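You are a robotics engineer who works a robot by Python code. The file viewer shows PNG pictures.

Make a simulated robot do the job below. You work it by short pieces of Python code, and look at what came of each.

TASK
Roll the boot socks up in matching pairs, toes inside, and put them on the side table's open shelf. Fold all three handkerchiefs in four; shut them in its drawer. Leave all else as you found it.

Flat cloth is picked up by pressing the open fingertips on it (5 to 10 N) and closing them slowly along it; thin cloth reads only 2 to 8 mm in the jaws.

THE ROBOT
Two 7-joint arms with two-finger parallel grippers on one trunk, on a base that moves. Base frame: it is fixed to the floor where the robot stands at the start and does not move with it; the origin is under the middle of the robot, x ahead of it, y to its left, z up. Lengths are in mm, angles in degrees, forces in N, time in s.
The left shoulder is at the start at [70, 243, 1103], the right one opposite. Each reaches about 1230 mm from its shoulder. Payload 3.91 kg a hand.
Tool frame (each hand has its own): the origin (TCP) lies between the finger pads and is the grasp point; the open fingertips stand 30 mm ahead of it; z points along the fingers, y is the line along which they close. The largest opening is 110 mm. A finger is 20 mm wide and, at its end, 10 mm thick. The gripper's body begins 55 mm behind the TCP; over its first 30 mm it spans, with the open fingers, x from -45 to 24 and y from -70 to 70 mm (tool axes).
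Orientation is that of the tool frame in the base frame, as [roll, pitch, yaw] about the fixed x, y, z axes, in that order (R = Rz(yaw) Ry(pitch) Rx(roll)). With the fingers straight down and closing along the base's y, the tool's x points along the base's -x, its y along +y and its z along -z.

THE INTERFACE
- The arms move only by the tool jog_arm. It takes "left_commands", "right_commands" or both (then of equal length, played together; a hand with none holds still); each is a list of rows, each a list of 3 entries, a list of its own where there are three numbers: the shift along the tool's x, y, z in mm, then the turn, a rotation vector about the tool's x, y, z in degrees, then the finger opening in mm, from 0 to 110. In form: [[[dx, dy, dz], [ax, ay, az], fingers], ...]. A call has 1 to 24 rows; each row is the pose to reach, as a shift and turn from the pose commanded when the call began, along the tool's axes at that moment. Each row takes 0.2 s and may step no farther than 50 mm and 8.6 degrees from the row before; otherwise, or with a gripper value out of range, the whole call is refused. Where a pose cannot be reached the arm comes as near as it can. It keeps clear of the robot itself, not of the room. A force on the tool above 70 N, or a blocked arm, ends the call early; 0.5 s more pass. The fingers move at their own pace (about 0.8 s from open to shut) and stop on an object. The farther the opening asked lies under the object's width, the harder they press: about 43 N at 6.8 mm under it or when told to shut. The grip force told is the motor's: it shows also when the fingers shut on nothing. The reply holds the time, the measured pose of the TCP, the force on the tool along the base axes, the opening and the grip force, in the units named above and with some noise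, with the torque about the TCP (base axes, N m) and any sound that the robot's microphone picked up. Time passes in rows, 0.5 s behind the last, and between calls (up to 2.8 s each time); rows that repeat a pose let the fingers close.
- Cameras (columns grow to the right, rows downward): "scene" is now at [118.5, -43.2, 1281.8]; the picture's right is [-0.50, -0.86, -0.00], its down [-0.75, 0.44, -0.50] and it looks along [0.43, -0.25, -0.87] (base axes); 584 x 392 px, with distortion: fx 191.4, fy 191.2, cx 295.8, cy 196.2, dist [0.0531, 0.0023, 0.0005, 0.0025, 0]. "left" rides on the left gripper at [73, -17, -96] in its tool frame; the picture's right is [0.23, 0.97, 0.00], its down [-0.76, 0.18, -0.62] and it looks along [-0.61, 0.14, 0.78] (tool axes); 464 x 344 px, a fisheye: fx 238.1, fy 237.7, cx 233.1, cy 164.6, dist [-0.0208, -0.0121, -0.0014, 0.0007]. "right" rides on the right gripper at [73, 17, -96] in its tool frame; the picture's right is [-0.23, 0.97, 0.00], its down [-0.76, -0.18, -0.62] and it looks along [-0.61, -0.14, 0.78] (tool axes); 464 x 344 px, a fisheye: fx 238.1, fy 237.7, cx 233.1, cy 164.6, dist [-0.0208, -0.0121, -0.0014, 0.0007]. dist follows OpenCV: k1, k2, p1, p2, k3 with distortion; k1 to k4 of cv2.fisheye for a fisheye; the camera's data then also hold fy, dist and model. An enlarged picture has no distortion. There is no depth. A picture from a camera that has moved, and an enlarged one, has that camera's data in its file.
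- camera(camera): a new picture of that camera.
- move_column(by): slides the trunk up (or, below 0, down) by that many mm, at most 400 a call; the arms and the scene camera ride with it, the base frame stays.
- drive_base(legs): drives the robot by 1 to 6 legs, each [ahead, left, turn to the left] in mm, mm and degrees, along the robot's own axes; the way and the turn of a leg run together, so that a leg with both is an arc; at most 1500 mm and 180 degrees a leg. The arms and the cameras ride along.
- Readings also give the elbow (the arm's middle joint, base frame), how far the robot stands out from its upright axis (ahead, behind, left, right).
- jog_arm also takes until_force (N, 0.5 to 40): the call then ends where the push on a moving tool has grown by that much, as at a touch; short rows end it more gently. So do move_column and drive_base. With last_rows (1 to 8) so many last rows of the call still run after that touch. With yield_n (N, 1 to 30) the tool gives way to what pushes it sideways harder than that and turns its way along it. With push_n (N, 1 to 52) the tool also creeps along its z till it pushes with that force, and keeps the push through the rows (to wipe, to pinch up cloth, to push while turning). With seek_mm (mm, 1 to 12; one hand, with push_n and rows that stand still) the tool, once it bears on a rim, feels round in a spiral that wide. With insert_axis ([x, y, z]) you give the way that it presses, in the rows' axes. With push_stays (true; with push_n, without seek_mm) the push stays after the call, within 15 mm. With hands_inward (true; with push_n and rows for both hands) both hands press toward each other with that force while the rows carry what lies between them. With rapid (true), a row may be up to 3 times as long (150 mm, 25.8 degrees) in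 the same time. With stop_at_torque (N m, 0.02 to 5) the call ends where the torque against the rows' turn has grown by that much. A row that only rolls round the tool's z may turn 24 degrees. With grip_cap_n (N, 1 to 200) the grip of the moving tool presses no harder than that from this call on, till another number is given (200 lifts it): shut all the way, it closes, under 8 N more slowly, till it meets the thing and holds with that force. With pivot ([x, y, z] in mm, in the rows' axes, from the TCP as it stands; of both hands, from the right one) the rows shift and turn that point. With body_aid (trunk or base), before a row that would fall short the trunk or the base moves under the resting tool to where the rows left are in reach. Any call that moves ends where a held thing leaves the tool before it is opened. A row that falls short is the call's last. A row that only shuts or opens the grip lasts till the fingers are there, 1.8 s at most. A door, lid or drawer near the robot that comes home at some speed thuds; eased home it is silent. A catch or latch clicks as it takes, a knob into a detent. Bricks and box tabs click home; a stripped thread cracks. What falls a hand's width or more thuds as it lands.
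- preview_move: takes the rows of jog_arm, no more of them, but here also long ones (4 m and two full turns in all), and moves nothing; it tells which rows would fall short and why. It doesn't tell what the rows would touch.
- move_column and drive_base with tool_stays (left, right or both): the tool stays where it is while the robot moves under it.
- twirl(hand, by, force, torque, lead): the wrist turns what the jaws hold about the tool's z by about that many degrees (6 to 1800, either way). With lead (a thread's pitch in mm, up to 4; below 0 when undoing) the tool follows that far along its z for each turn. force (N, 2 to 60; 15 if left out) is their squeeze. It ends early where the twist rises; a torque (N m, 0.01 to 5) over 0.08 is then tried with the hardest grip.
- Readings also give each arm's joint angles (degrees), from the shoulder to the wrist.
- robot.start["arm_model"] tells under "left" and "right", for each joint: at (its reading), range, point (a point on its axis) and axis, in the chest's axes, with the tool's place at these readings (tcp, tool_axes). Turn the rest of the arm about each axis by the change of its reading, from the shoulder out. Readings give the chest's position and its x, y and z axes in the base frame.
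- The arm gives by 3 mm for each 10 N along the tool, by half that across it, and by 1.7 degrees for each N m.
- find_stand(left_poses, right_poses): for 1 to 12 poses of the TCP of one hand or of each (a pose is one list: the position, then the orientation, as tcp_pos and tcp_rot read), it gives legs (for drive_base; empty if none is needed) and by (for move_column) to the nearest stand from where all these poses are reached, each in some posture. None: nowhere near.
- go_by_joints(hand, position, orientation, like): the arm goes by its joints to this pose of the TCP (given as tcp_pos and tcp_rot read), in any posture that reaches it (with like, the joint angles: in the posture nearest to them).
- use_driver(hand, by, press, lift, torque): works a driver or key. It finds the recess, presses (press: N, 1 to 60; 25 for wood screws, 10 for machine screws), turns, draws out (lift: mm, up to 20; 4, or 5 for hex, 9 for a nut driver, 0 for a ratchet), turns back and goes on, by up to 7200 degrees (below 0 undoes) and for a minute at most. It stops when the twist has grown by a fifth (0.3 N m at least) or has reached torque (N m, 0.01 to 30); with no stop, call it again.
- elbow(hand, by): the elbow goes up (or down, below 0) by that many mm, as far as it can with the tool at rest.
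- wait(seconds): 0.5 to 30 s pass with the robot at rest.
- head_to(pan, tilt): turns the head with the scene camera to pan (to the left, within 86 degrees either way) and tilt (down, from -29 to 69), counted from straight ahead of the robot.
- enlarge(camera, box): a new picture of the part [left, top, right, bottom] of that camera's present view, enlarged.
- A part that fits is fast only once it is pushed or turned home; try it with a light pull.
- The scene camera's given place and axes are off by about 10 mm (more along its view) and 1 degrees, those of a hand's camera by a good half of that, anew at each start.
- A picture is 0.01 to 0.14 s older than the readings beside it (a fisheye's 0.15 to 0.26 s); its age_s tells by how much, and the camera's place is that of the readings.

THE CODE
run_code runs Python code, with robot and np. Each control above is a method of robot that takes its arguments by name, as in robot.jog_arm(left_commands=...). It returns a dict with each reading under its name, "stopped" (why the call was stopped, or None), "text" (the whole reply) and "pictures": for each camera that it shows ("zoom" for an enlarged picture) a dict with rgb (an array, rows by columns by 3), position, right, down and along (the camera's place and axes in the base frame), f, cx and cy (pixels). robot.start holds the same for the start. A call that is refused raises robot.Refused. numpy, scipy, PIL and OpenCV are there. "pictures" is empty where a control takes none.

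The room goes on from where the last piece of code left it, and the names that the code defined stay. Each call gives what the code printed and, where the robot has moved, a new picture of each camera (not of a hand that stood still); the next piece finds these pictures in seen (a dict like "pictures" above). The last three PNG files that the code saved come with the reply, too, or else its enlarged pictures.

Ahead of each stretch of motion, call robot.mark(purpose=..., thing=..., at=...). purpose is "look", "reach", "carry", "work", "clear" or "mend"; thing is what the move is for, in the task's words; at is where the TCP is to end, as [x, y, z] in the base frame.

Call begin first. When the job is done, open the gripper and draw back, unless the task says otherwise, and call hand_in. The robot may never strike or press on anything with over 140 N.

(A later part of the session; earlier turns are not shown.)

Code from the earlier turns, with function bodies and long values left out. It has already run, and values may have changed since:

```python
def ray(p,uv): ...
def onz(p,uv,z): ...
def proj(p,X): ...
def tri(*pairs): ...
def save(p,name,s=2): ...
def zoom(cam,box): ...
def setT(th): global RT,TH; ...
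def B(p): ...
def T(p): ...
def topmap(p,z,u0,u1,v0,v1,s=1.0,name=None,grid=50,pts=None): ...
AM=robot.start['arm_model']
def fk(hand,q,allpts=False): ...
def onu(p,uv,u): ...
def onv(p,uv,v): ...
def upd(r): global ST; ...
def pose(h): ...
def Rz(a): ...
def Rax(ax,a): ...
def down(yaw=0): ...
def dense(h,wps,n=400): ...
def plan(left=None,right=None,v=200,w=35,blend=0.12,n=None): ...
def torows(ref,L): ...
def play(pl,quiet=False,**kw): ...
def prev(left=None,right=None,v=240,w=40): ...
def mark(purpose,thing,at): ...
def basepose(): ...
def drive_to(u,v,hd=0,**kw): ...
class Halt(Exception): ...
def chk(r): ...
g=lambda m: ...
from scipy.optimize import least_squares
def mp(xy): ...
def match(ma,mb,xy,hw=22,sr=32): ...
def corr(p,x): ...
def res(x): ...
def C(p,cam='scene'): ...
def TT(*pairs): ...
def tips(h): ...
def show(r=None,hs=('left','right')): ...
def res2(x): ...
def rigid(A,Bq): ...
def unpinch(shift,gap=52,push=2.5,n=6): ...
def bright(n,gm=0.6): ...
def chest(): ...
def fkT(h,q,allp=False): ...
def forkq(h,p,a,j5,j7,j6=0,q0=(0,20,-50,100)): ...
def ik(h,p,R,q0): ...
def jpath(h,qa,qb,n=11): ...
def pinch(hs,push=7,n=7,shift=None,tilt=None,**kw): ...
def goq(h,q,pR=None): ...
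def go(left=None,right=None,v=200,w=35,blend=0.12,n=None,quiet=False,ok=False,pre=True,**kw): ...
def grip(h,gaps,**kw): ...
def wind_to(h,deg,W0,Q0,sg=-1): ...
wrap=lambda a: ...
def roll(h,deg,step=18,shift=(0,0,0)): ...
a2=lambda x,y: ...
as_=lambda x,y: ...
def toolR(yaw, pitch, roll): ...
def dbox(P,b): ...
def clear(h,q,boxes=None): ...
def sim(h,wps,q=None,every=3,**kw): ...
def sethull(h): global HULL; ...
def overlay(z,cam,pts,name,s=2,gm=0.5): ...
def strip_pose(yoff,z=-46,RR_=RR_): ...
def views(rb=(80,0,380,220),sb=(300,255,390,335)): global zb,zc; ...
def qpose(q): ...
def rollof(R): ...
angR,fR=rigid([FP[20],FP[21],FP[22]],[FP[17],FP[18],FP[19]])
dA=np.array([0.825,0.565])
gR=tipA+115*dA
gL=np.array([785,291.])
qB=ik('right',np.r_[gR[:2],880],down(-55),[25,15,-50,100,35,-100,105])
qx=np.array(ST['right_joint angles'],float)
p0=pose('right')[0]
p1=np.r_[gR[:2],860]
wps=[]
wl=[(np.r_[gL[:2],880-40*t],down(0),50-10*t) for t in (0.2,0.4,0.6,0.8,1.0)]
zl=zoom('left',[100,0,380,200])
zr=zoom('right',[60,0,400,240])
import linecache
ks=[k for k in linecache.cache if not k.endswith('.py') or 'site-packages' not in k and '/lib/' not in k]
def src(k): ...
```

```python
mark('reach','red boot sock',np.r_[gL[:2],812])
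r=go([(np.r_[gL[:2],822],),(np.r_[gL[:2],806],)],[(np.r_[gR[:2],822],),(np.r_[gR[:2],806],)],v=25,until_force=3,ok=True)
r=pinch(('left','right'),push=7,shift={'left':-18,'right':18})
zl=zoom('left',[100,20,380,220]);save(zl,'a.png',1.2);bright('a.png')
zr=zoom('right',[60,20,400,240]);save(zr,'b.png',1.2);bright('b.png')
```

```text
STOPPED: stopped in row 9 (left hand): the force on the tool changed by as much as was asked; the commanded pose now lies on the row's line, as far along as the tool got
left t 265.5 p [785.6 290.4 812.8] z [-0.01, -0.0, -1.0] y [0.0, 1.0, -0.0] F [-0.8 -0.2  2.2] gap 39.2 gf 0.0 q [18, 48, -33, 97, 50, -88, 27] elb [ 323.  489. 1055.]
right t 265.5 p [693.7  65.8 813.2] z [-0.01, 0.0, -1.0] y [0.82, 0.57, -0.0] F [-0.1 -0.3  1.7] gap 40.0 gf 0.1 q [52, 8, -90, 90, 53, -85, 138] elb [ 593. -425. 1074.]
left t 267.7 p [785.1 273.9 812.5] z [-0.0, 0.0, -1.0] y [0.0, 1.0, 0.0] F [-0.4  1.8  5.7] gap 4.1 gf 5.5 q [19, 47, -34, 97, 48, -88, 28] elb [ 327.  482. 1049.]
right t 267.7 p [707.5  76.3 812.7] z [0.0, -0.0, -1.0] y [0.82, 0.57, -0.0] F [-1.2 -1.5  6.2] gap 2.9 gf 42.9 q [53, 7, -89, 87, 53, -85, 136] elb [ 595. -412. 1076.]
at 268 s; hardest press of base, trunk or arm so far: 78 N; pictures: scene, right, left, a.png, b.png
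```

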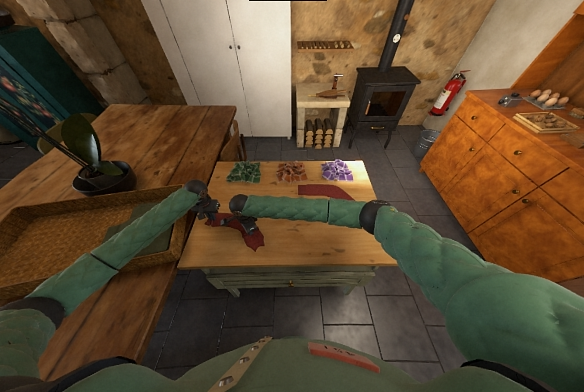

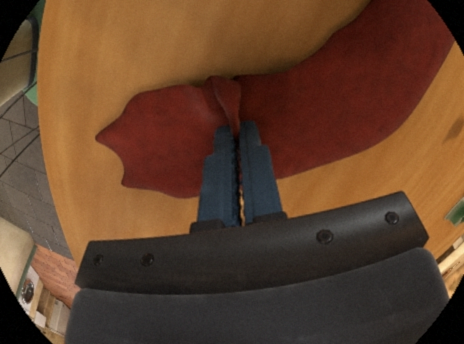

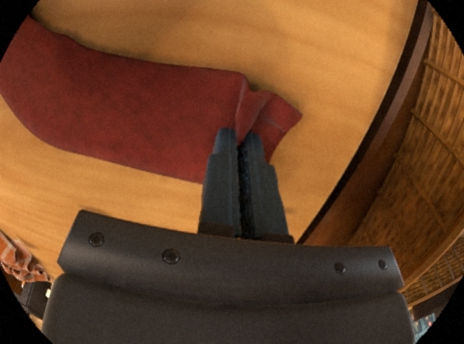

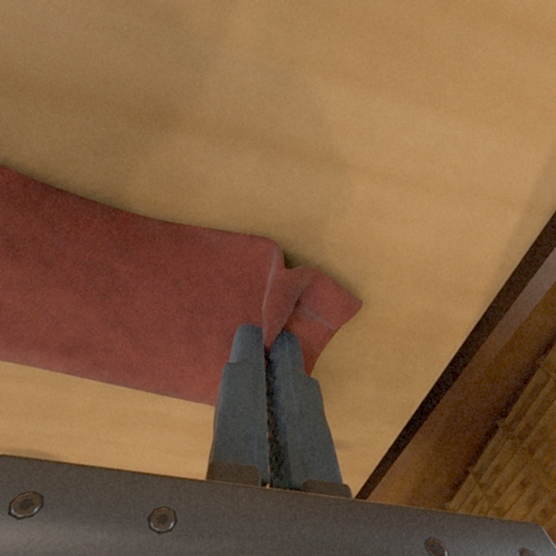

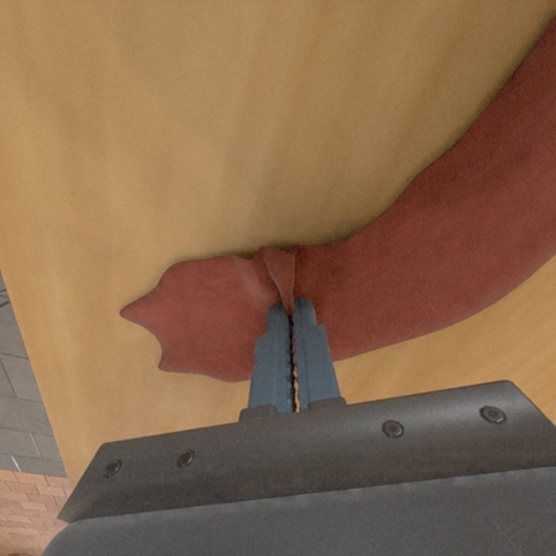

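```python
ml=pose('left')[0][:2];mr=pose('right')[0][:2];tl,tr=fR(ml),fR(mr);print(tl,tr)
ch=(ml-mr)/np.linalg.norm(ml-mr);pn=np.array([ch[1],-ch[0]])
off=-58*ch+14*pn
Lw=[(np.r_[ml-3*ch,860],),(np.r_[ml+[25,-60]-3*ch,908],),(np.r_[tl+off-3*ch,905],down(angR))]
Rw=[(np.r_[mr+3*ch,860],),(np.r_[mr+[25,-60]+3*ch,908],),(np.r_[tr+off+3*ch,903],down(-55+angR))]
mark('carry','red boot sock',np.r_[tl,816])
r=go(Lw,Rw,v=190)
z4=zoom('scene',[285,160,385,250]);save(z4,'c.png',1.3);bright('c.png')
zl=zoom('left',[40,0,380,240]);save(zl,'a.png',1.2);bright('a.png')
zr=zoom('right',[60,0,420,240]);save(zr,'b.png',1.2);bright('b.png')
```

```text
[ 986.9 -214.7] [ 908.4 -412. ]
left t 272.7 p [ 977.4 -276.4  906.4] z [-0.0, -0.01, -1.0] y [0.0, 1.0, -0.01] F [-0.1  0.3  0. ] gap 4.1 gf 5.0 q [49, -1, -50, 62, 35, -97, 44] elb [ 593.   62. 1069.]
right t 272.7 p [ 902.1 -468.2  898.9] z [0.0, 0.0, -1.0] y [0.82, 0.57, 0.0] F [ 0.2 -0.2  0.1] gap 2.9 gf 43.0 q [60, 48, -79, 90, 69, -78, 96] elb [ 502. -760. 1213.]
at 273 s; hardest press of base, trunk or arm so far: 78 N; pictures: scene, right, left, c.png, a.png, b.png
```

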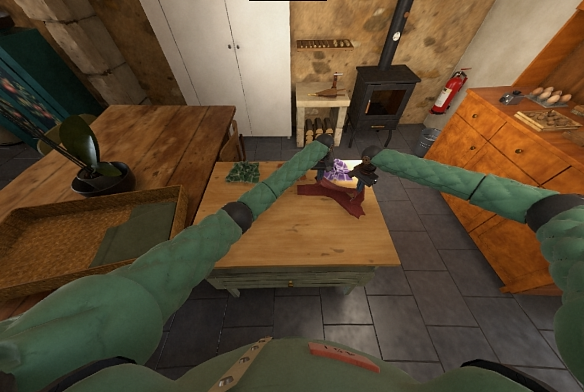

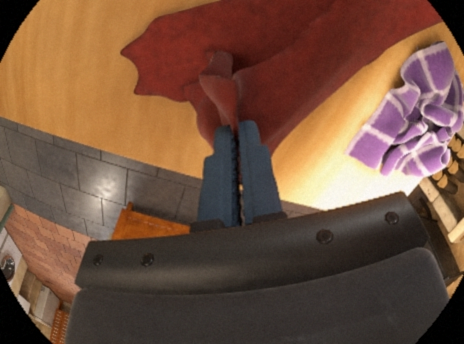

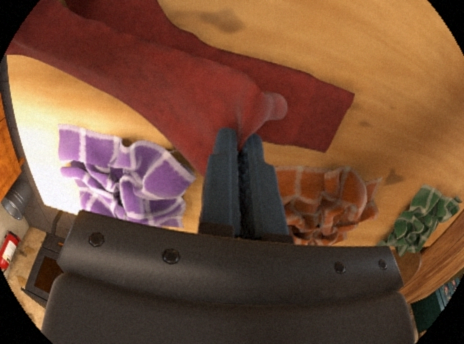

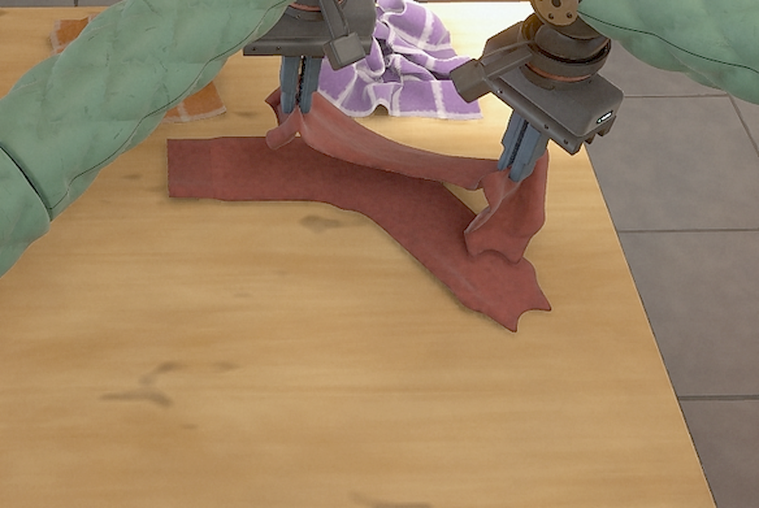

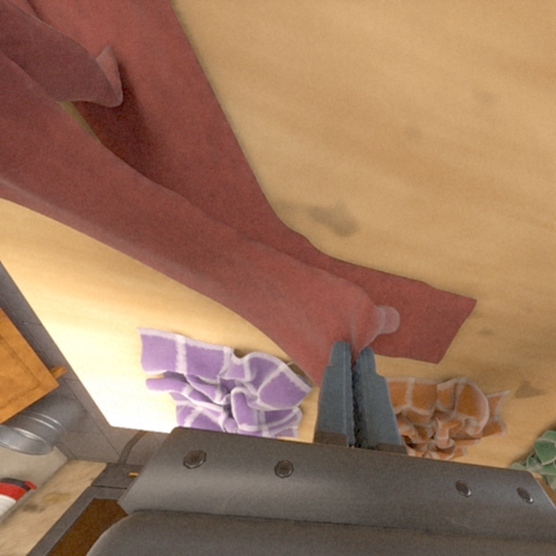

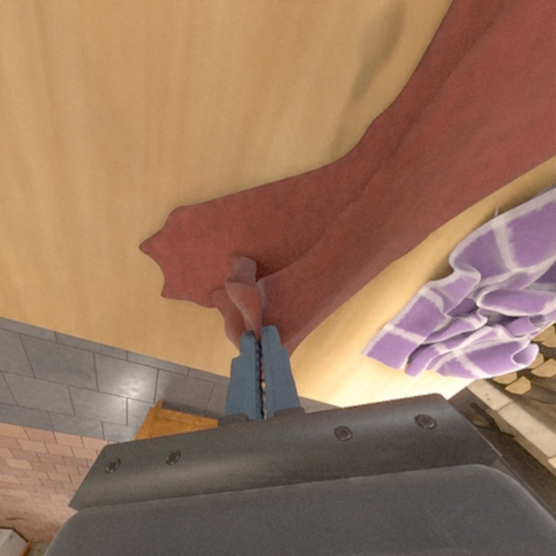

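```python
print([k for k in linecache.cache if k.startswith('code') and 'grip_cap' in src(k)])
Lw=[(np.r_[tl+off*0.85-3*ch,890],),(np.r_[tl+off*0.3-2*ch,856],),(np.r_[tl-1*ch,826],),(np.r_[tl,817],)]
Rw=[(np.r_[tr+off*0.85+3*ch,882],),(np.r_[tr+off*0.3+2*ch+3*dA,850],),(np.r_[tr+1*ch+2*dA,824],),(np.r_[tr,817],)]
r=go(Lw,Rw,v=70)
z4=zoom('scene',[285,165,385,240]);save(z4,'c.png',1.3);bright('c.png')
zl=zoom('left',[40,0,380,240]);save(zl,'a.png',1.2);bright('a.png')
zr=zoom('right',[60,0,420,240]);save(zr,'b.png',1.2);bright('b.png')
```

```text
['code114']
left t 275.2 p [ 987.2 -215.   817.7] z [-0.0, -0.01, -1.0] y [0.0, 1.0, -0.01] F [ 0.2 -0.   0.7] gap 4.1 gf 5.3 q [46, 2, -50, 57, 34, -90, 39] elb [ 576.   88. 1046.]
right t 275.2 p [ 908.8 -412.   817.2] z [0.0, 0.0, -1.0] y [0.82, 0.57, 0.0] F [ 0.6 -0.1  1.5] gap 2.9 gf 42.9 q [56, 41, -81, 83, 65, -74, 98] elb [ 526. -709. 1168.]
at 276 s; hardest press of base, trunk or arm so far: 78 N; pictures: scene, right, left, c.png, a.png, b.png
```

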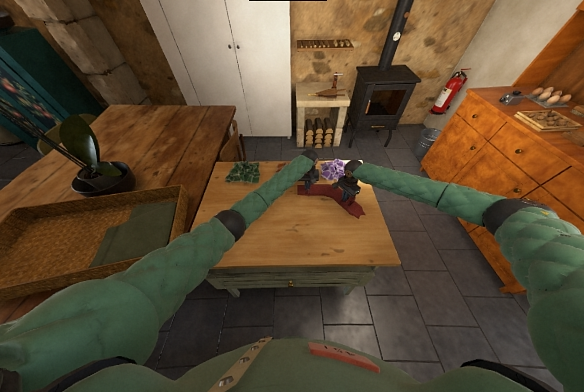

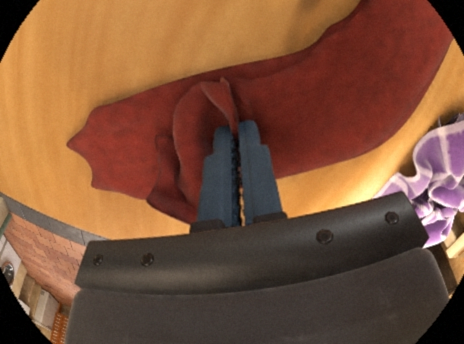

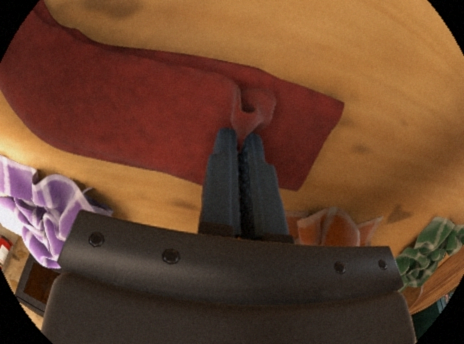

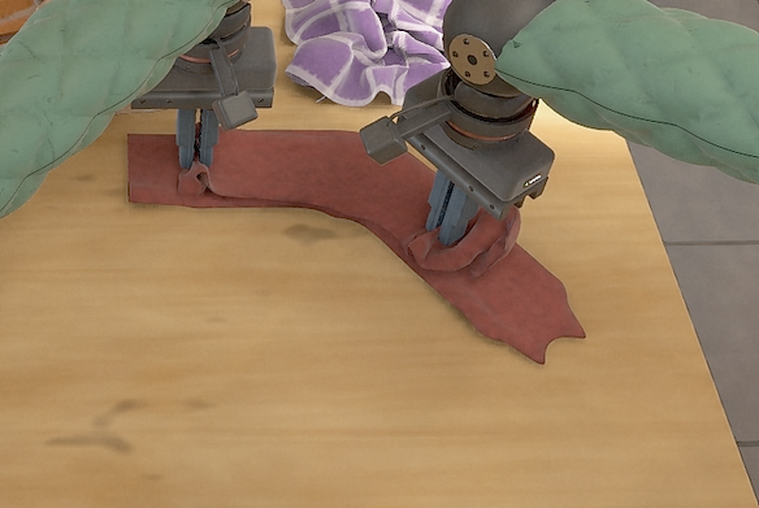

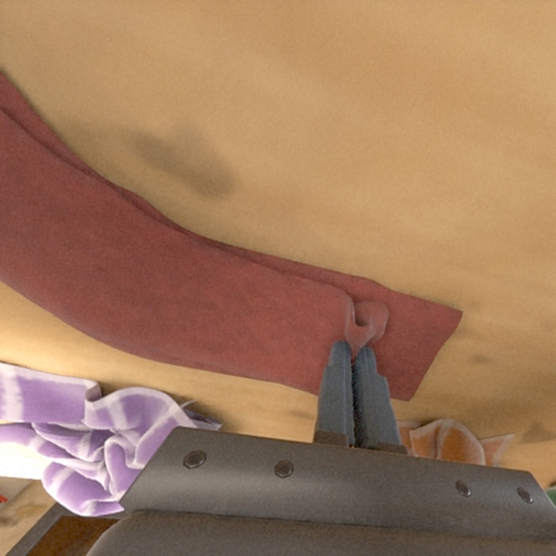

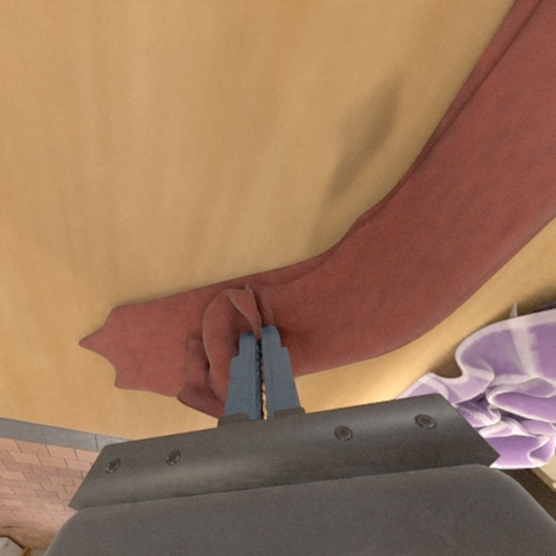

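```python
nI=np.array([-0.565,0.825])
r=go([(np.r_[tl+[-6,0],817],),(np.r_[tl+[-6,0],811],)],[(np.r_[tr+5*nI,817],),(np.r_[tr+5*nI,811],)],v=20,until_force=2.5,ok=True)
mark('clear','red boot sock',np.r_[tl+[-6,20],815])
r=unpinch({'left':21,'right':-21},gap=44)
z4=zoom('scene',[285,165,385,240]);save(z4,'c.png',1.3);bright('c.png')
zl=zoom('left',[40,0,380,240]);save(zl,'a.png',1.2);bright('a.png')
zr=zoom('right',[60,0,420,240]);save(zr,'b.png',1.2);bright('b.png')
```

```text
STOPPED: stopped in row 5 (left hand): the force on the tool changed by as much as was asked; the commanded pose now lies on the row's line, as far along as the tool got
left t 277.3 p [ 981.3 -214.2  816.6] z [-0.0, -0.01, -1.0] y [0.0, 1.0, -0.01] F [ 0.5 -0.2  2. ] gap 4.1 gf 4.7 q [46, 2, -50, 58, 34, -90, 40] elb [ 572.   92. 1042.]
right t 277.3 p [ 906.1 -408.5  816.3] z [0.0, 0.0, -1.0] y [0.82, 0.57, 0.0] F [ 0.2 -0.8  2.1] gap 2.9 gf 43.3 q [56, 40, -81, 83, 65, -74, 98] elb [ 526. -708. 1166.]
left t 279.1 p [ 980.8 -194.2  815.4] z [0.01, -0.01, -1.0] y [0.0, 1.0, -0.01] F [-0.2 -1.6  2.2] gap 44.4 gf 0.7 q [45, 4, -49, 60, 34, -90, 39] elb [ 568.  108. 1037.]
right t 279.1 p [ 888.4 -420.   816.2] z [0.0, 0.01, -1.0] y [0.82, 0.57, 0.01] F [1.2 0.8 2.4] gap 44.0 gf 0.1 q [55, 43, -80, 86, 65, -73, 99] elb [ 512. -724. 1168.]
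at 279 s; hardest press of base, trunk or arm so far: 78 N; pictures: scene, right, left, c.png, a.png, b.png
```

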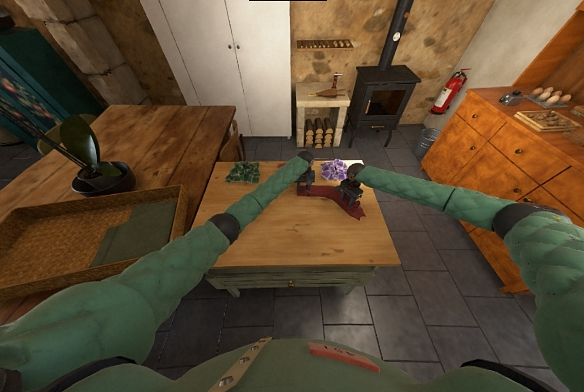

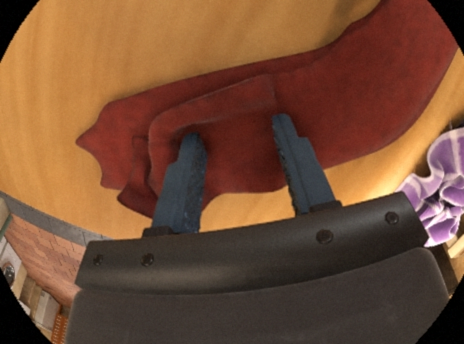

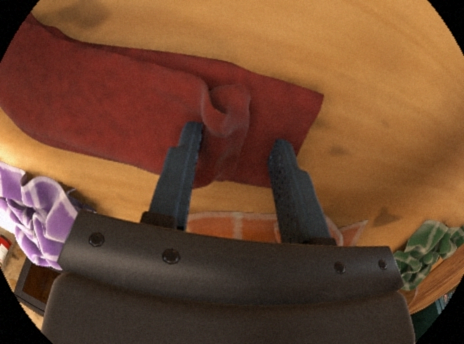

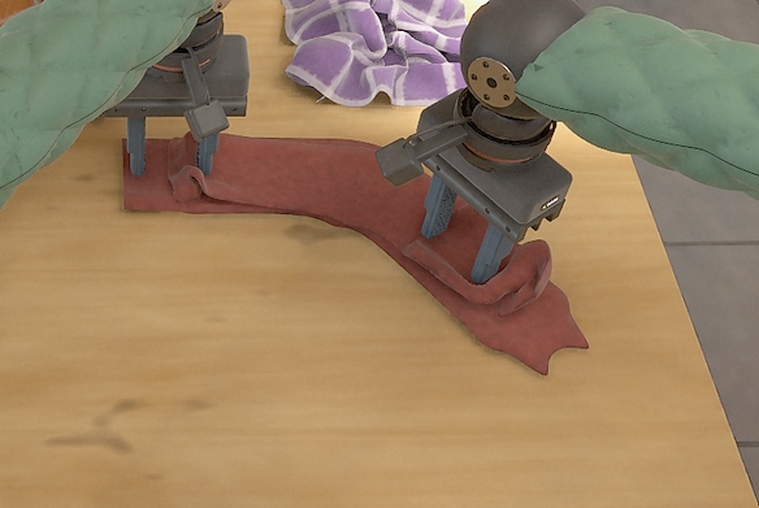

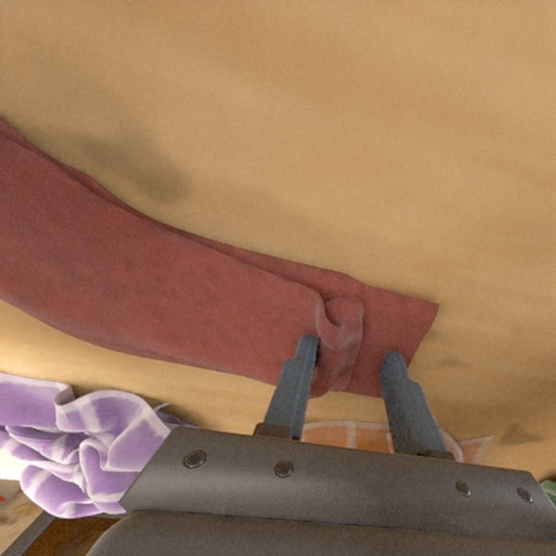

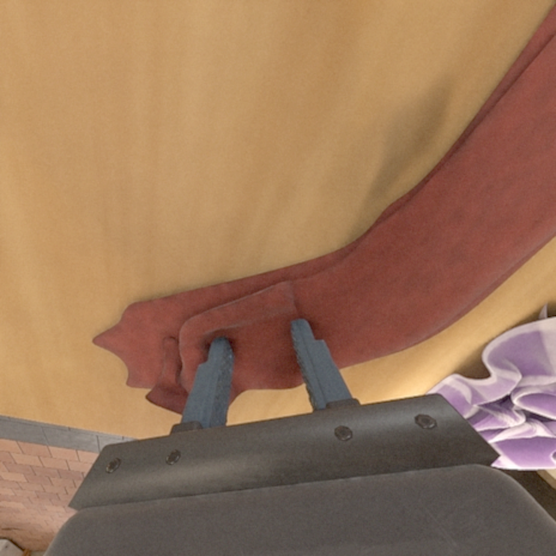

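```python
mark('reach','red boot socks',pose('right')[0])
r=pinch(('right',),push=8)
zr=zoom('right',[100,20,380,240]);save(zr,'b.png',1.4);bright('b.png',0.5)
z4=zoom('scene',[325,175,385,230]);save(z4,'c.png',1.3);bright('c.png')
```

```text
right t 281.4 p [ 888.7 -419.8  814.5] z [0.0, 0.01, -1.0] y [0.82, 0.57, 0.01] F [ 1.4 -0.7  7.4] gap 3.1 gf 43.4 q [55, 42, -80, 86, 65, -73, 99] elb [ 511. -723. 1166.]
at 282 s; hardest press of base, trunk or arm so far: 78 N; pictures: scene, right, b.png, c.png
```

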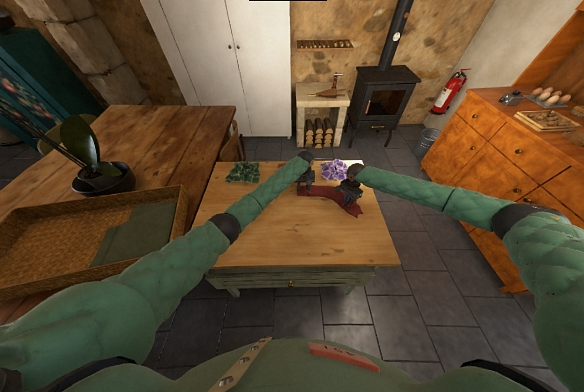

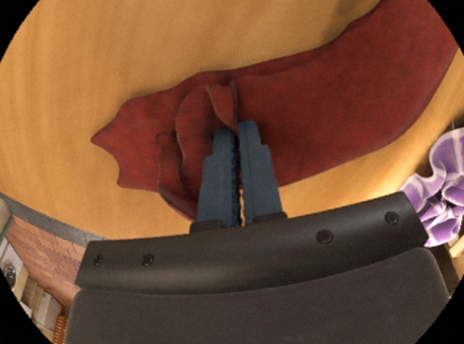

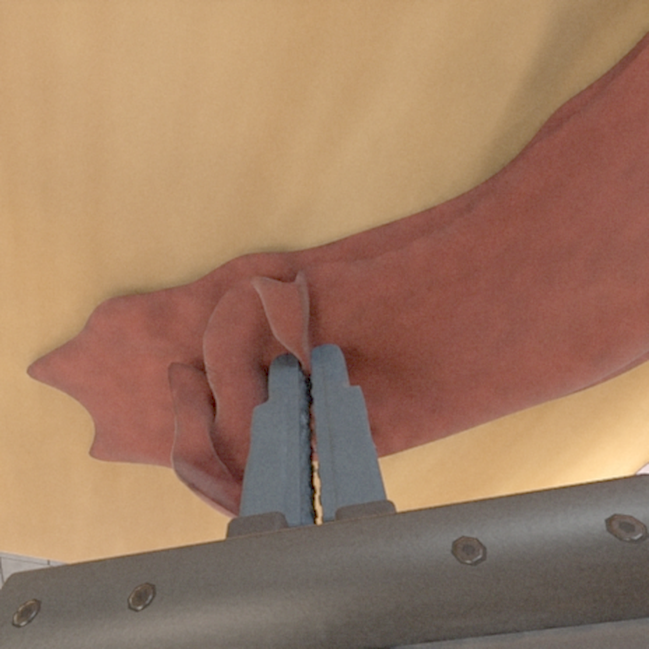

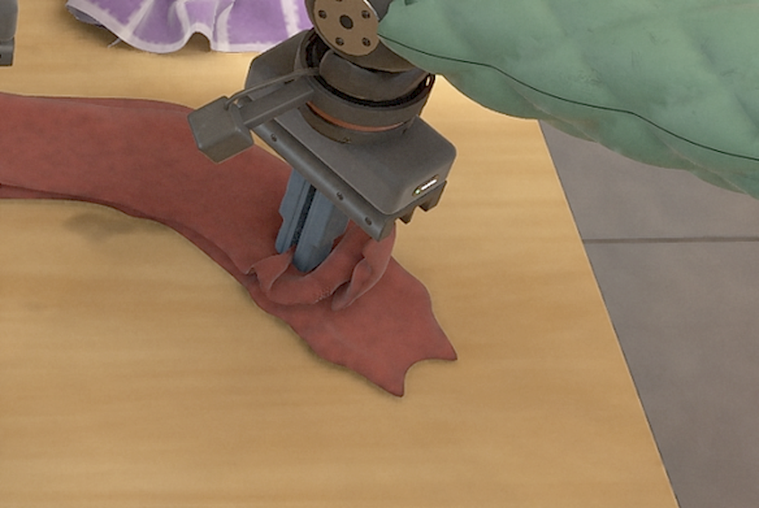

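```python
pl_,_=pose('left');pr_,_=pose('right')
gc=pl_[:2]+[1,0]
Rt=down(0)@Rax([1,0,0],2.0)
mark('mend','red boot socks',np.r_[gc,815])
Lw=[(pl_+[0,0,12],None,44),(pl_+[-15,10,60],None,44),([800,-50,925],None,50),([680,10,940],None,55),([640,20,940],None,55)]
Rw=[(pr_+[0,0,4],None,30),(pr_+[3,8,40],None,44),([940,-310,865],down(-25),44),(np.r_[gc+[0,-5],848],Rt,44),(np.r_[gc,828],Rt,44)]
sethull('left');sim('left',[(np.array(w[0],float),down(0),w[2]) for w in Lw],every=5)
r=go(Lw,Rw,v=170)
zr=zoom('right',[100,20,380,240]);overlay(zr,'right',[np.r_[gc+[0,27],782],np.r_[gc+[0,-27],784]],'b.png',1.4)
z4=zoom('scene',[285,165,385,240]);save(z4,'c.png',1.3);bright('c.png')
```

```text
0 [ 980. -194.  825.] [45, 3, -49, 60, 34, -91, 39] elb [ 579.  105. 1037.] [(99, 'hand', 'top'), (179, 'fore', 'top')] err 0.0
5 [ 869. -106.  904.] [37, 17, -46, 91, 37, -105, 46] elb [513. 232. 996.] [(110, 'upper', 'basket'), (157, 'upper', 'top')] err 0.0
10 [710.  -6. 936.] [24, 31, -41, 117, 41, -111, 52] elb [399. 357. 977.] [(72, 'upper', 'basket'), (122, 'fore', 'basket')] err 0.0
13 [640.  20. 940.] [18, 35, -40, 126, 41, -111, 55] elb [347. 397. 978.] [(107, 'fore', 'basket'), (110, 'upper', 'basket')] err 0.0
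left t 287.1 p [640.6  20.9 939.9] z [0.0, -0.01, -1.0] y [0.0, 1.0, -0.01] F [-0.1  0.2 -0.4] gap 56.1 gf 0.1 q [26, 42, -50, 126, 48, -104, 62] elb [ 380.  444. 1038.]
right t 287.1 p [ 980.7 -194.2  824.5] z [-0.0, -0.03, -1.0] y [-0.0, 1.0, -0.03] F [ 0.4 -0.6  0.5] gap 44.2 gf 0.0 q [63, 19, -87, 66, 67, -76, 49] elb [ 631. -525. 1167.]
at 287 s; hardest press of base, trunk or arm so far: 78 N; pictures: scene, right, left, b.png, c.png
```

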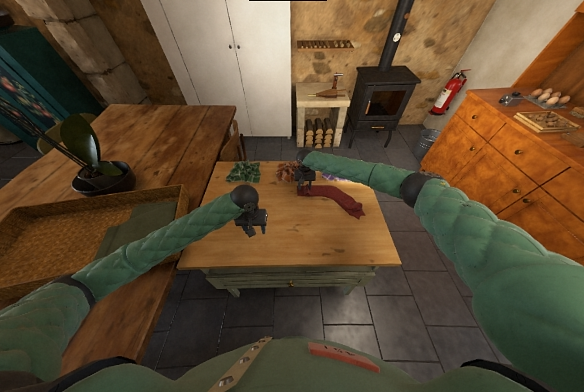

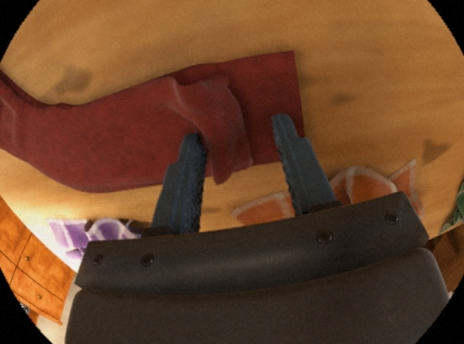

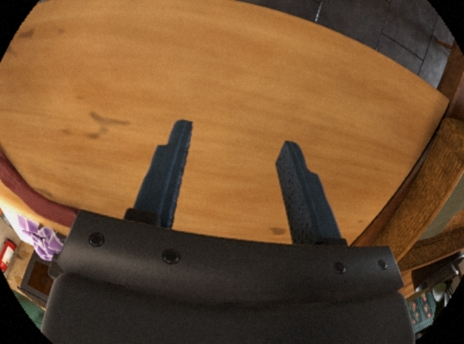

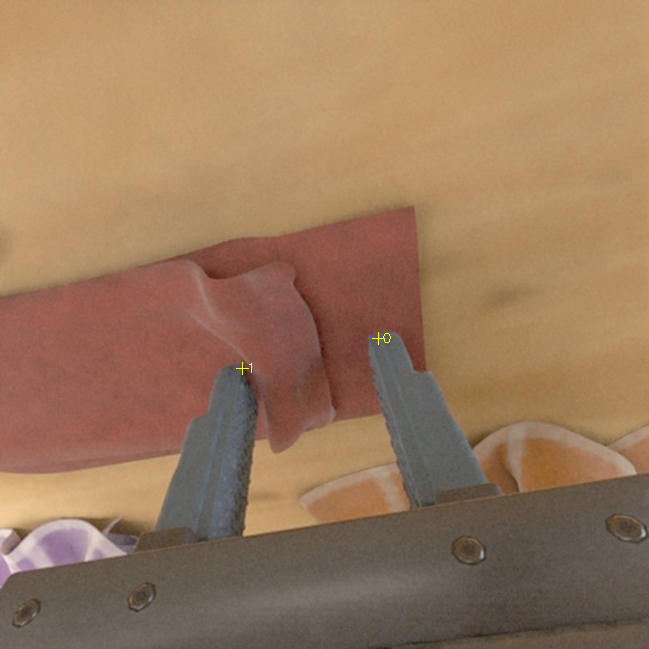

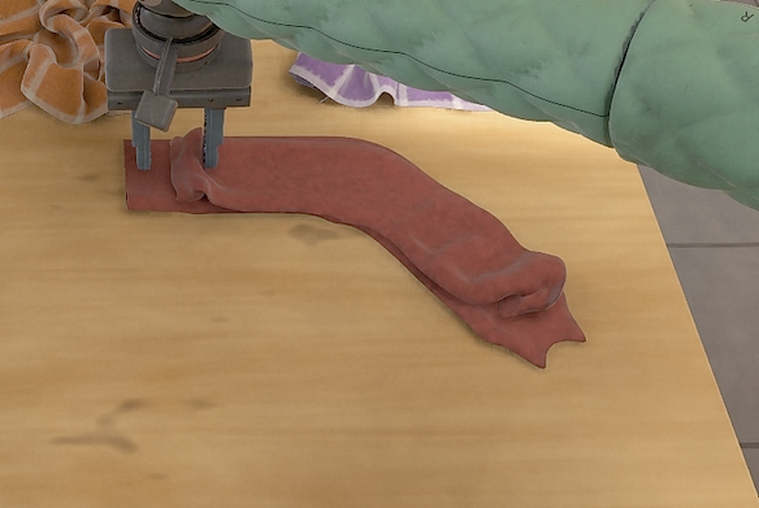

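```python
gc=np.array([982,-198.])
mark('reach','red boot socks',np.r_[gc,813])
r=go(right=[(np.r_[gc,820],Rt,50),(np.r_[gc,807],Rt,50)],v=18,until_force=4,ok=True)
r=pinch(('right',),push=8,shift={'right':-23},tilt={'right':2})
zr=zoom('right',[100,20,380,240]);save(zr,'b.png',1.4);bright('b.png',0.5)
z4=zoom('scene',[285,170,335,205]);save(z4,'c.png',1.3);bright('c.png')
```

```text
STOPPED: stopped in row 7 (right hand): the force on the tool changed by as much as was asked; the commanded pose now lies on the row's line, as far along as the tool got
right t 288.9 p [ 982.  -198.1  814.1] z [0.0, -0.04, -1.0] y [0.0, 1.0, -0.04] F [ 0.1 -0.4  2.3] gap 50.1 gf 0.1 q [62, 19, -87, 65, 66, -75, 49] elb [ 628. -524. 1162.]
right t 290.9 p [ 982.5 -220.8  813.6] z [-0.0, -0.07, -1.0] y [-0.0, 1.0, -0.07] F [0.3 1.5 6.5] gap 8.5 gf 39.0 q [62, 20, -87, 65, 66, -76, 48] elb [ 626. -535. 1165.]
at 291 s; hardest press of base, trunk or arm so far: 78 N; pictures: scene, right, b.png, c.png
```

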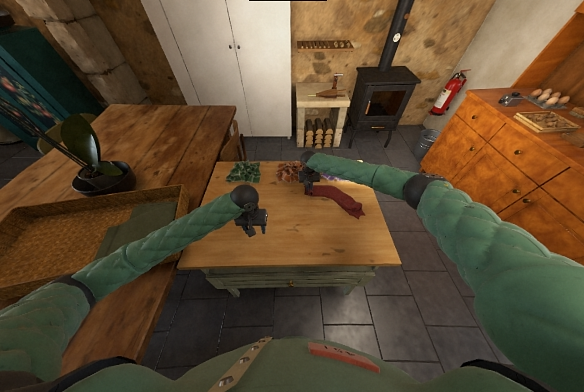

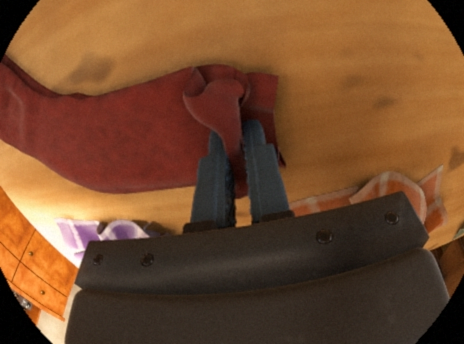

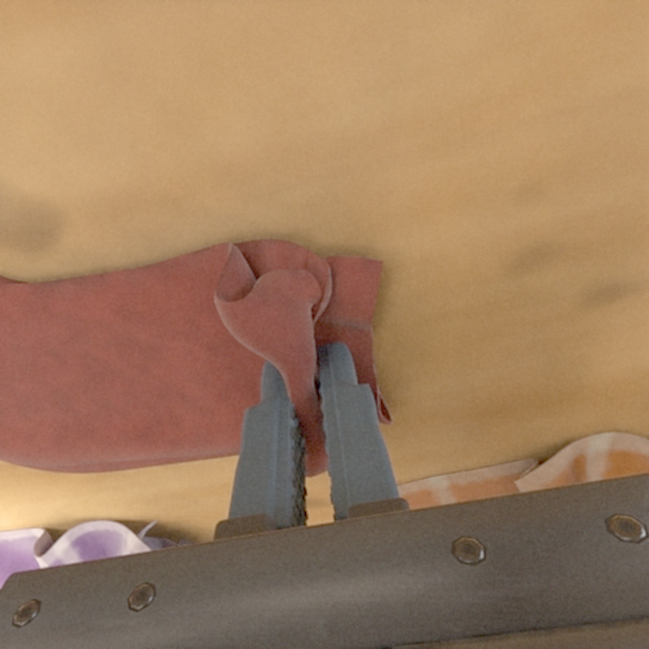

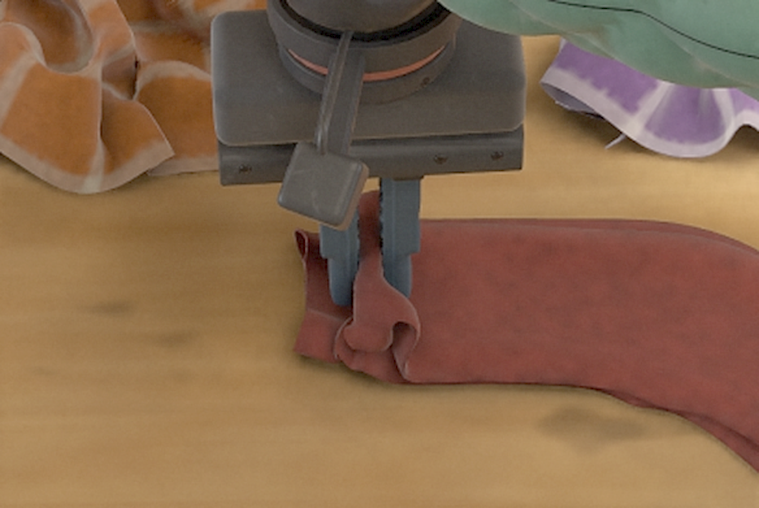

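```python
sethull('left')
def forkfree(u,z,yaw,pit,j5=159,j7=167,q0=(-1,27,-67,90)):
    a=toolR(yaw,pit,0)[:,2]
    def f(x):
        P,R=fkT('left',np.r_[x,j5,0,j7]);return np.r_[P[0]-u,P[2]-z,(R[:,2]-a)*500]
    s=least_squares(f,np.array(q0,float));return np.r_[s.x,j5,0,j7],s.cost
for yaw in(-70,-80):
  for pit in(20,30,40):
    for z in(700,620,540,460):
        q,c=forkfree(440,z,yaw,pit);P,R,pts=fkT('left',q,True)
        if c<1: print(yaw,pit,z,P.round(),q[:4].round(),'roll',round(rollof(R)[2]),'elb',pts[3].round(),clear('left',q)[0])
print(AM['left']['range'])
```

```text
-70 20 700 [ 440. -158.  700.] [  3.  41. -71. 108.] roll -130 elb [213. 435. 969.] [(65, 'hand', 'top'), (71, 'fore', 'dining')]
-70 20 620 [ 440. -310.  620.] [  3.  23. -72.  90.] roll -136 elb [217. 285. 890.] [(80, 'upper', 'dining'), (101, 'hand', 'top')]
-70 30 700 [440.  -0. 700.] [  7.  57. -75. 112.] roll -124 elb [ 229.  540. 1075.] [(64, 'hand', 'top'), (79, 'fore', 'dining')]
-70 30 620 [440. -75. 620.] [  6.  45. -75. 101.] roll -127 elb [231. 465. 995.] [(50, 'fore', 'dining'), (88, 'hand', 'top')]
-70 30 540 [ 440. -197.  540.] [  5.  30. -75.  87.] roll -132 elb [233. 344. 916.] [(81, 'upper', 'dining'), (87, 'fore', 'dining')]
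-70 40 700 [440. 124. 700.] [ 16.  68. -85. 113.] roll -119 elb [ 251.  594. 1168.] [(57, 'fore', 'dining'), (62, 'wrist', 'dining')]
-70 40 620 [440.  77. 620.] [ 12.  58. -82. 104.] roll -122 elb [ 252.  547. 1089.] [(29, 'fore', 'dining'), (79, 'hand', 'top')]
-70 40 540 [440.   6. 540.] [ 10.  47. -81.  93.] roll -125 elb [ 254.  477. 1010.] [(16, 'fore', 'dining'), (105, 'fore', 'basket')]
-70 40 460 [ 440. -105.  460.] [  9.  32. -80.  79.] roll -128 elb [256. 366. 930.] [(46, 'fore', 'dining'), (93, 'upper', 'dining')]
-80 20 700 [ 440. -219.  700.] [ 17.  37. -86. 105.] roll -125 elb [317. 405. 969.] [(58, 'hand', 'top'), (87, 'wrist', 'top')]
-80 20 620 [ 440. -408.  620.] [ 15.  16. -86.  83.] roll -129 elb [319. 215. 889.] [(86, 'hand', 'top'), (95, 'hand', 'case')]
-80 30 700 [440. -52. 700.] [ 24.  53. -94. 111.] roll -122 elb [ 324.  517. 1074.] [(59, 'hand', 'top'), (69, 'fore', 'basket')]
-80 30 620 [ 440. -132.  620.] [ 20.  41. -91.  99.] roll -124 elb [326. 436. 995.] [(69, 'fore', 'dining'), (74, 'fore', 'basket')]
-80 30 540 [ 440. -272.  540.] [ 17.  24. -90.  82.] roll -126 elb [327. 296. 915.] [(85, 'hand', 'case'), (95, 'upper', 'dining')]
-80 40 700 [440.  78. 700.] [  36.   63. -107.  113.] roll -119 elb [ 335.  574. 1168.] [(44, 'hand', 'top'), (45, 'fore', 'basket')]
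-80 40 620 [440.  28. 620.] [  28.   54. -100.  103.] roll -121 elb [ 336.  524. 1089.] [(46, 'fore', 'basket'), (53, 'fore', 'dining')]
-80 40 540 [440. -47. 540.] [ 23.  43. -97.  92.] roll -123 elb [ 337.  448. 1009.] [(41, 'fore', 'dining'), (58, 'fore', 'basket')]
-80 40 460 [ 440. -173.  460.] [ 19.  27. -95.  76.] roll -124 elb [338. 322. 929.] [(82, 'hand', 'case'), (94, 'fore', 'dining')]
[[-66.0, 170.0], [-23.0, 147.0], [-147.0, 147.0], [2.0, 144.0], [-164.0, 164.0], [-115.0, 115.0], [-172.0, 172.0]]
at 291 s; hardest press of base, trunk or arm so far: 78 N; pictures: none, as the robot has not moved
```

```python
pr_,_=pose('right')
nH=np.array([np.cos(np.radians(15)),np.sin(np.radians(15)),0]);aH=np.array([nH[1],-nH[0],0])
RH=Rax(aH,-14)@down(-75);print(RH[:,2])
Rw=[(pr_+[-4,-6,40],down(-3),0),([915,-290,985],down(-30),0),([800,-360,1110],down(-55),0),([620,-385,1135],down(-70),0),([490,-385,1060],RH,0),([450,-370,960],RH,0)]
Rw=[(np.array(a,float),b,c) for a,b,c in Rw]
sethull('right');sim('right',Rw,every=3);prev(right=Rw)
```

```text
[-0.2 -0.1 -1. ]
0 [ 981. -222.  823.] [62, 21, -86, 66, 66, -76, 48] elb [ 632. -536. 1165.] [(94, 'hand', 'top'), (178, 'wrist', 'top')] err 0.0
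3 [ 948. -257.  917.] [64, 30, -82, 81, 68, -81, 67] elb [ 611. -617. 1195.] [(192, 'hand', 'top'), (272, 'wrist', 'top')] err 0.0
6 [ 892. -304. 1009.] [65, 39, -78, 96, 71, -88, 90] elb [ 576. -691. 1228.] [(284, 'hand', 'top'), (361, 'hand', 'sideR')] err 0.0
9 [ 817. -348. 1088.] [66, 48, -74, 110, 75, -93, 110] elb [ 529. -757. 1259.] [(363, 'hand', 'top'), (418, 'hand', 'sideR')] err 0.0
12 [ 713. -372. 1122.] [65, 56, -71, 125, 77, -95, 127] elb [ 471. -809. 1277.] [(397, 'hand', 'top'), (445, 'hand', 'sideR')] err 0.0
15 [ 600. -384. 1120.] [62, 63, -72, 138, 78, -95, 142] elb [ 417. -843. 1285.] [(392, 'hand', 'top'), (445, 'hand', 'sideR')] err 0.0
18 [ 503. -384. 1060.] [55, 64, -77, 143, 77, -96, 151] elb [ 390. -850. 1262.] [(319, 'hand', 'top'), (387, 'hand', 'sideR')] err 0.0
21 [ 454. -371.  969.] [47, 63, -84, 142, 65, -91, 154] elb [ 376. -841. 1217.] [(226, 'hand', 'top'), (318, 'hand', 'sideR')] err 0.0
22 [ 450. -370.  960.] [46, 62, -84, 142, 64, -91, 154] elb [ 375. -839. 1213.] [(217, 'hand', 'top'), (312, 'hand', 'sideR')] err 0.0
every row is in reach
at 291 s; hardest press of base, trunk or arm so far: 78 N; pictures: scene
```

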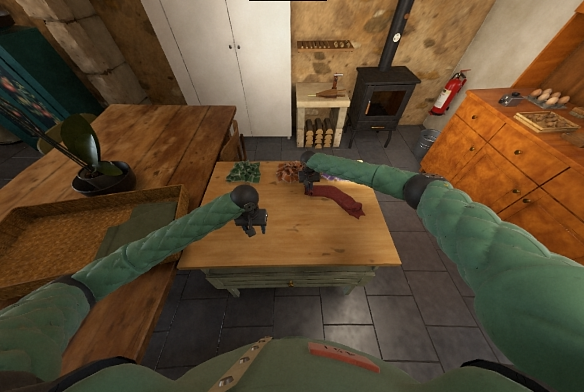

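```python
Rw[3]=(np.array([640,-400,1130.]),down(-70),0);Rw[4]=(np.array([520,-400,1050.]),RH,0);Rw[5]=(np.array([455,-385,945.]),RH,0)
mark('carry','red boot socks',Rw[-1][0])
r=go(right=Rw,v=180)
zb=zoom('scene',[305,245,405,335]);save(zb,'b.png',1.6);bright('b.png')
zc=zoom('right',[120,0,340,180]);save(zc,'c.png',1.4);bright('c.png')
```

```text
right t 298.5 p [ 454.  -386.3  939.6] z [-0.23, -0.06, -0.97] y [0.94, 0.25, -0.24] F [ 0.1 -0.5  0.2] gap 7.8 gf 36.0 q [44, 63, -84, 140, 62, -90, 152] elb [ 356. -848. 1206.]
at 299 s; hardest press of base, trunk or arm so far: 78 N; pictures: scene, right, b.png, c.png
```

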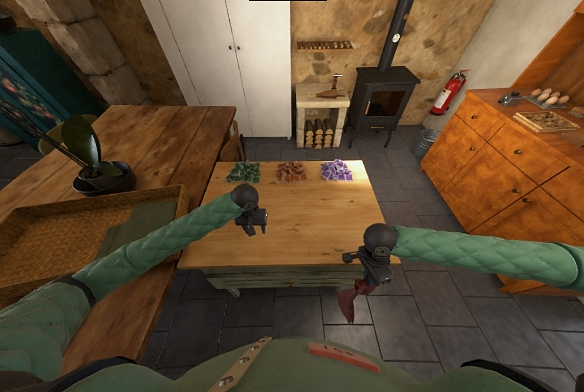

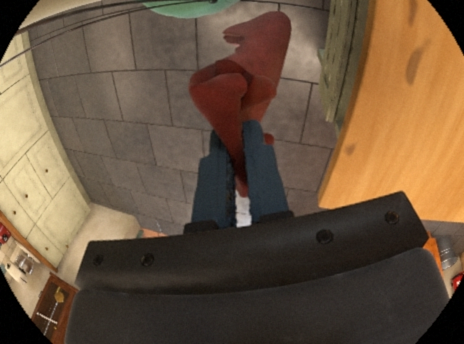

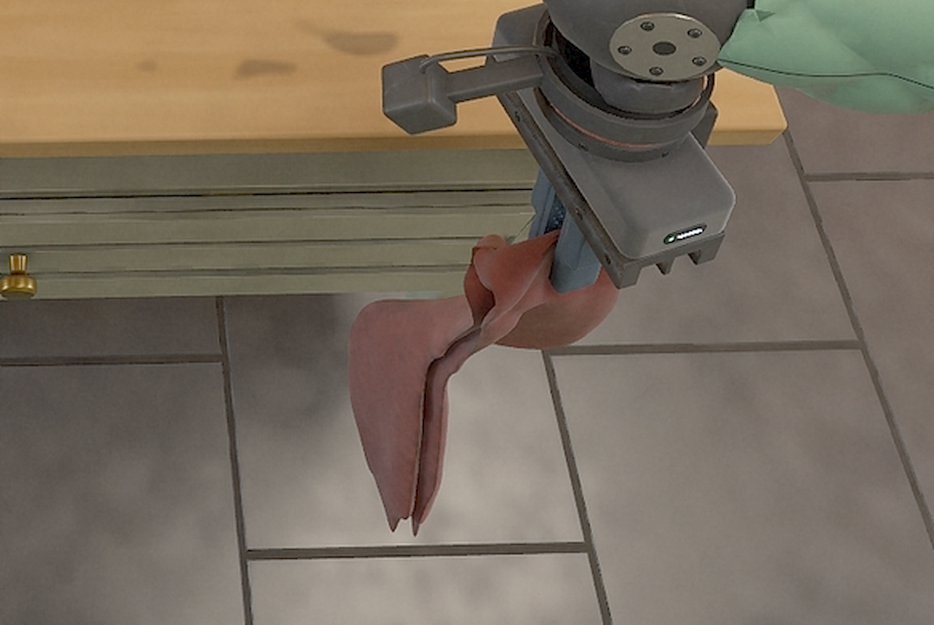

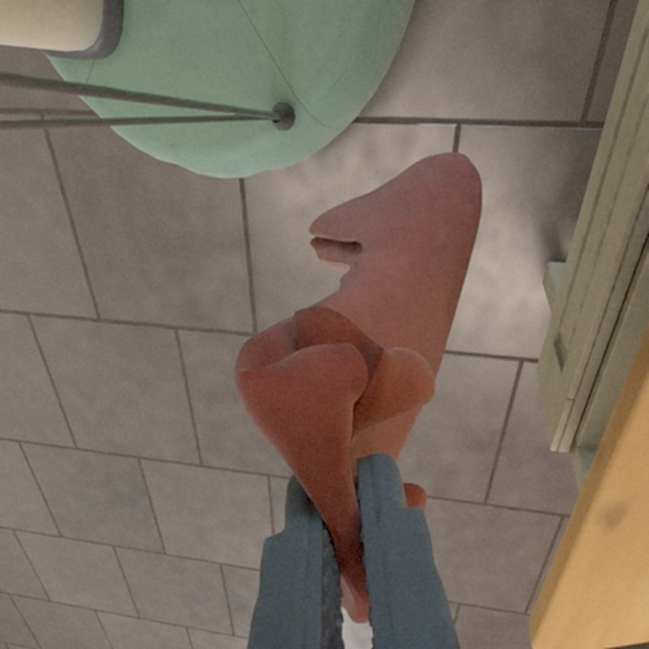

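```python
zb=zoom('scene',[325,280,375,330]);save(zb,'b.png',1.6);bright('b.png',0.5)
zc=zoom('right',[190,0,310,110]);save(zc,'c.png',1.6);bright('c.png',0.5)
print(zb['rgb'].shape,zc['rgb'].shape)
```

```text
(391, 584, 3) (464, 464, 3)
at 302 s; hardest press of base, trunk or arm so far: 78 N; pictures: b.png, c.png
```

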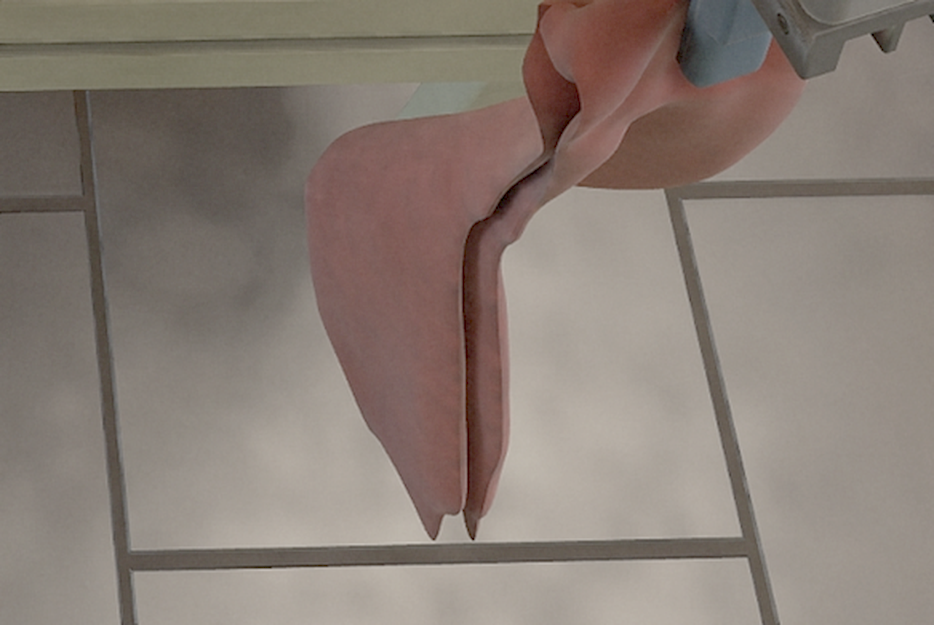

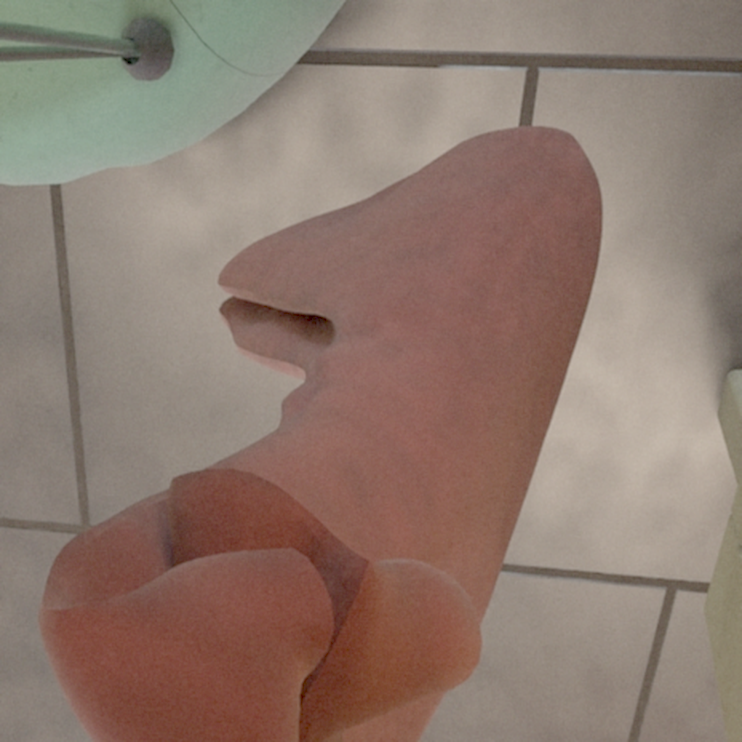

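```python
Sb,Rc=C(zb),C(zc,'right')
def t2(a,b,sa=1.6,sb=1.6,A=None,Bc=None): 
    X,e=TT((A or Sb,np.array(a)/sa),(Bc or Rc,np.array(b)/sb));return X.round(0),np.round(e,1)
print('instep',t2((472,226),(332,322)))
print('toe up',t2((462,508),(219,283)))
print('toe up2',t2((492,510),(221,308)))
print('heel',t2((315,170),(572,135)))
print('heel2',t2((345,132),(602,200)))
print(T(Sb['position']),T(Rc['position']))
for z in(560,580,600,620): print(z,T(onz(Sb,np.array((434,540))/1.6,z)).round(),T(onz(Sb,np.array((473,540))/1.6,z)).round(),T(onz(Sb,np.array((372,432))/1.6,z)).round())
```

```text
instep (array([ 428., -354.,  777.]), array([0.2, 0.2]))
toe up (array([ 372., -370.,  650.]), array([1.2, 1.2]))
toe up2 (array([ 372., -378.,  648.]), array([0.6, 0.6]))
heel (array([ 467., -330.,  677.]), array([0.7, 0.7]))
heel2 (array([ 477., -341.,  685.]), array([1.2, 1.2]))
[ 248.2 -139.1 1605.1] [ 472.3 -305.  1027.7]
560 [ 374. -378.  560.] [ 374. -392.  560.] [ 408. -361.  560.]
580 [ 372. -374.  580.] [ 372. -387.  580.] [ 405. -357.  580.]
600 [ 369. -369.  600.] [ 369. -382.  600.] [ 402. -353.  600.]
620 [ 367. -365.  620.] [ 367. -378.  620.] [ 398. -349.  620.]
at 302 s; hardest press of base, trunk or arm so far: 78 N; pictures: none, as the robot has not moved
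```

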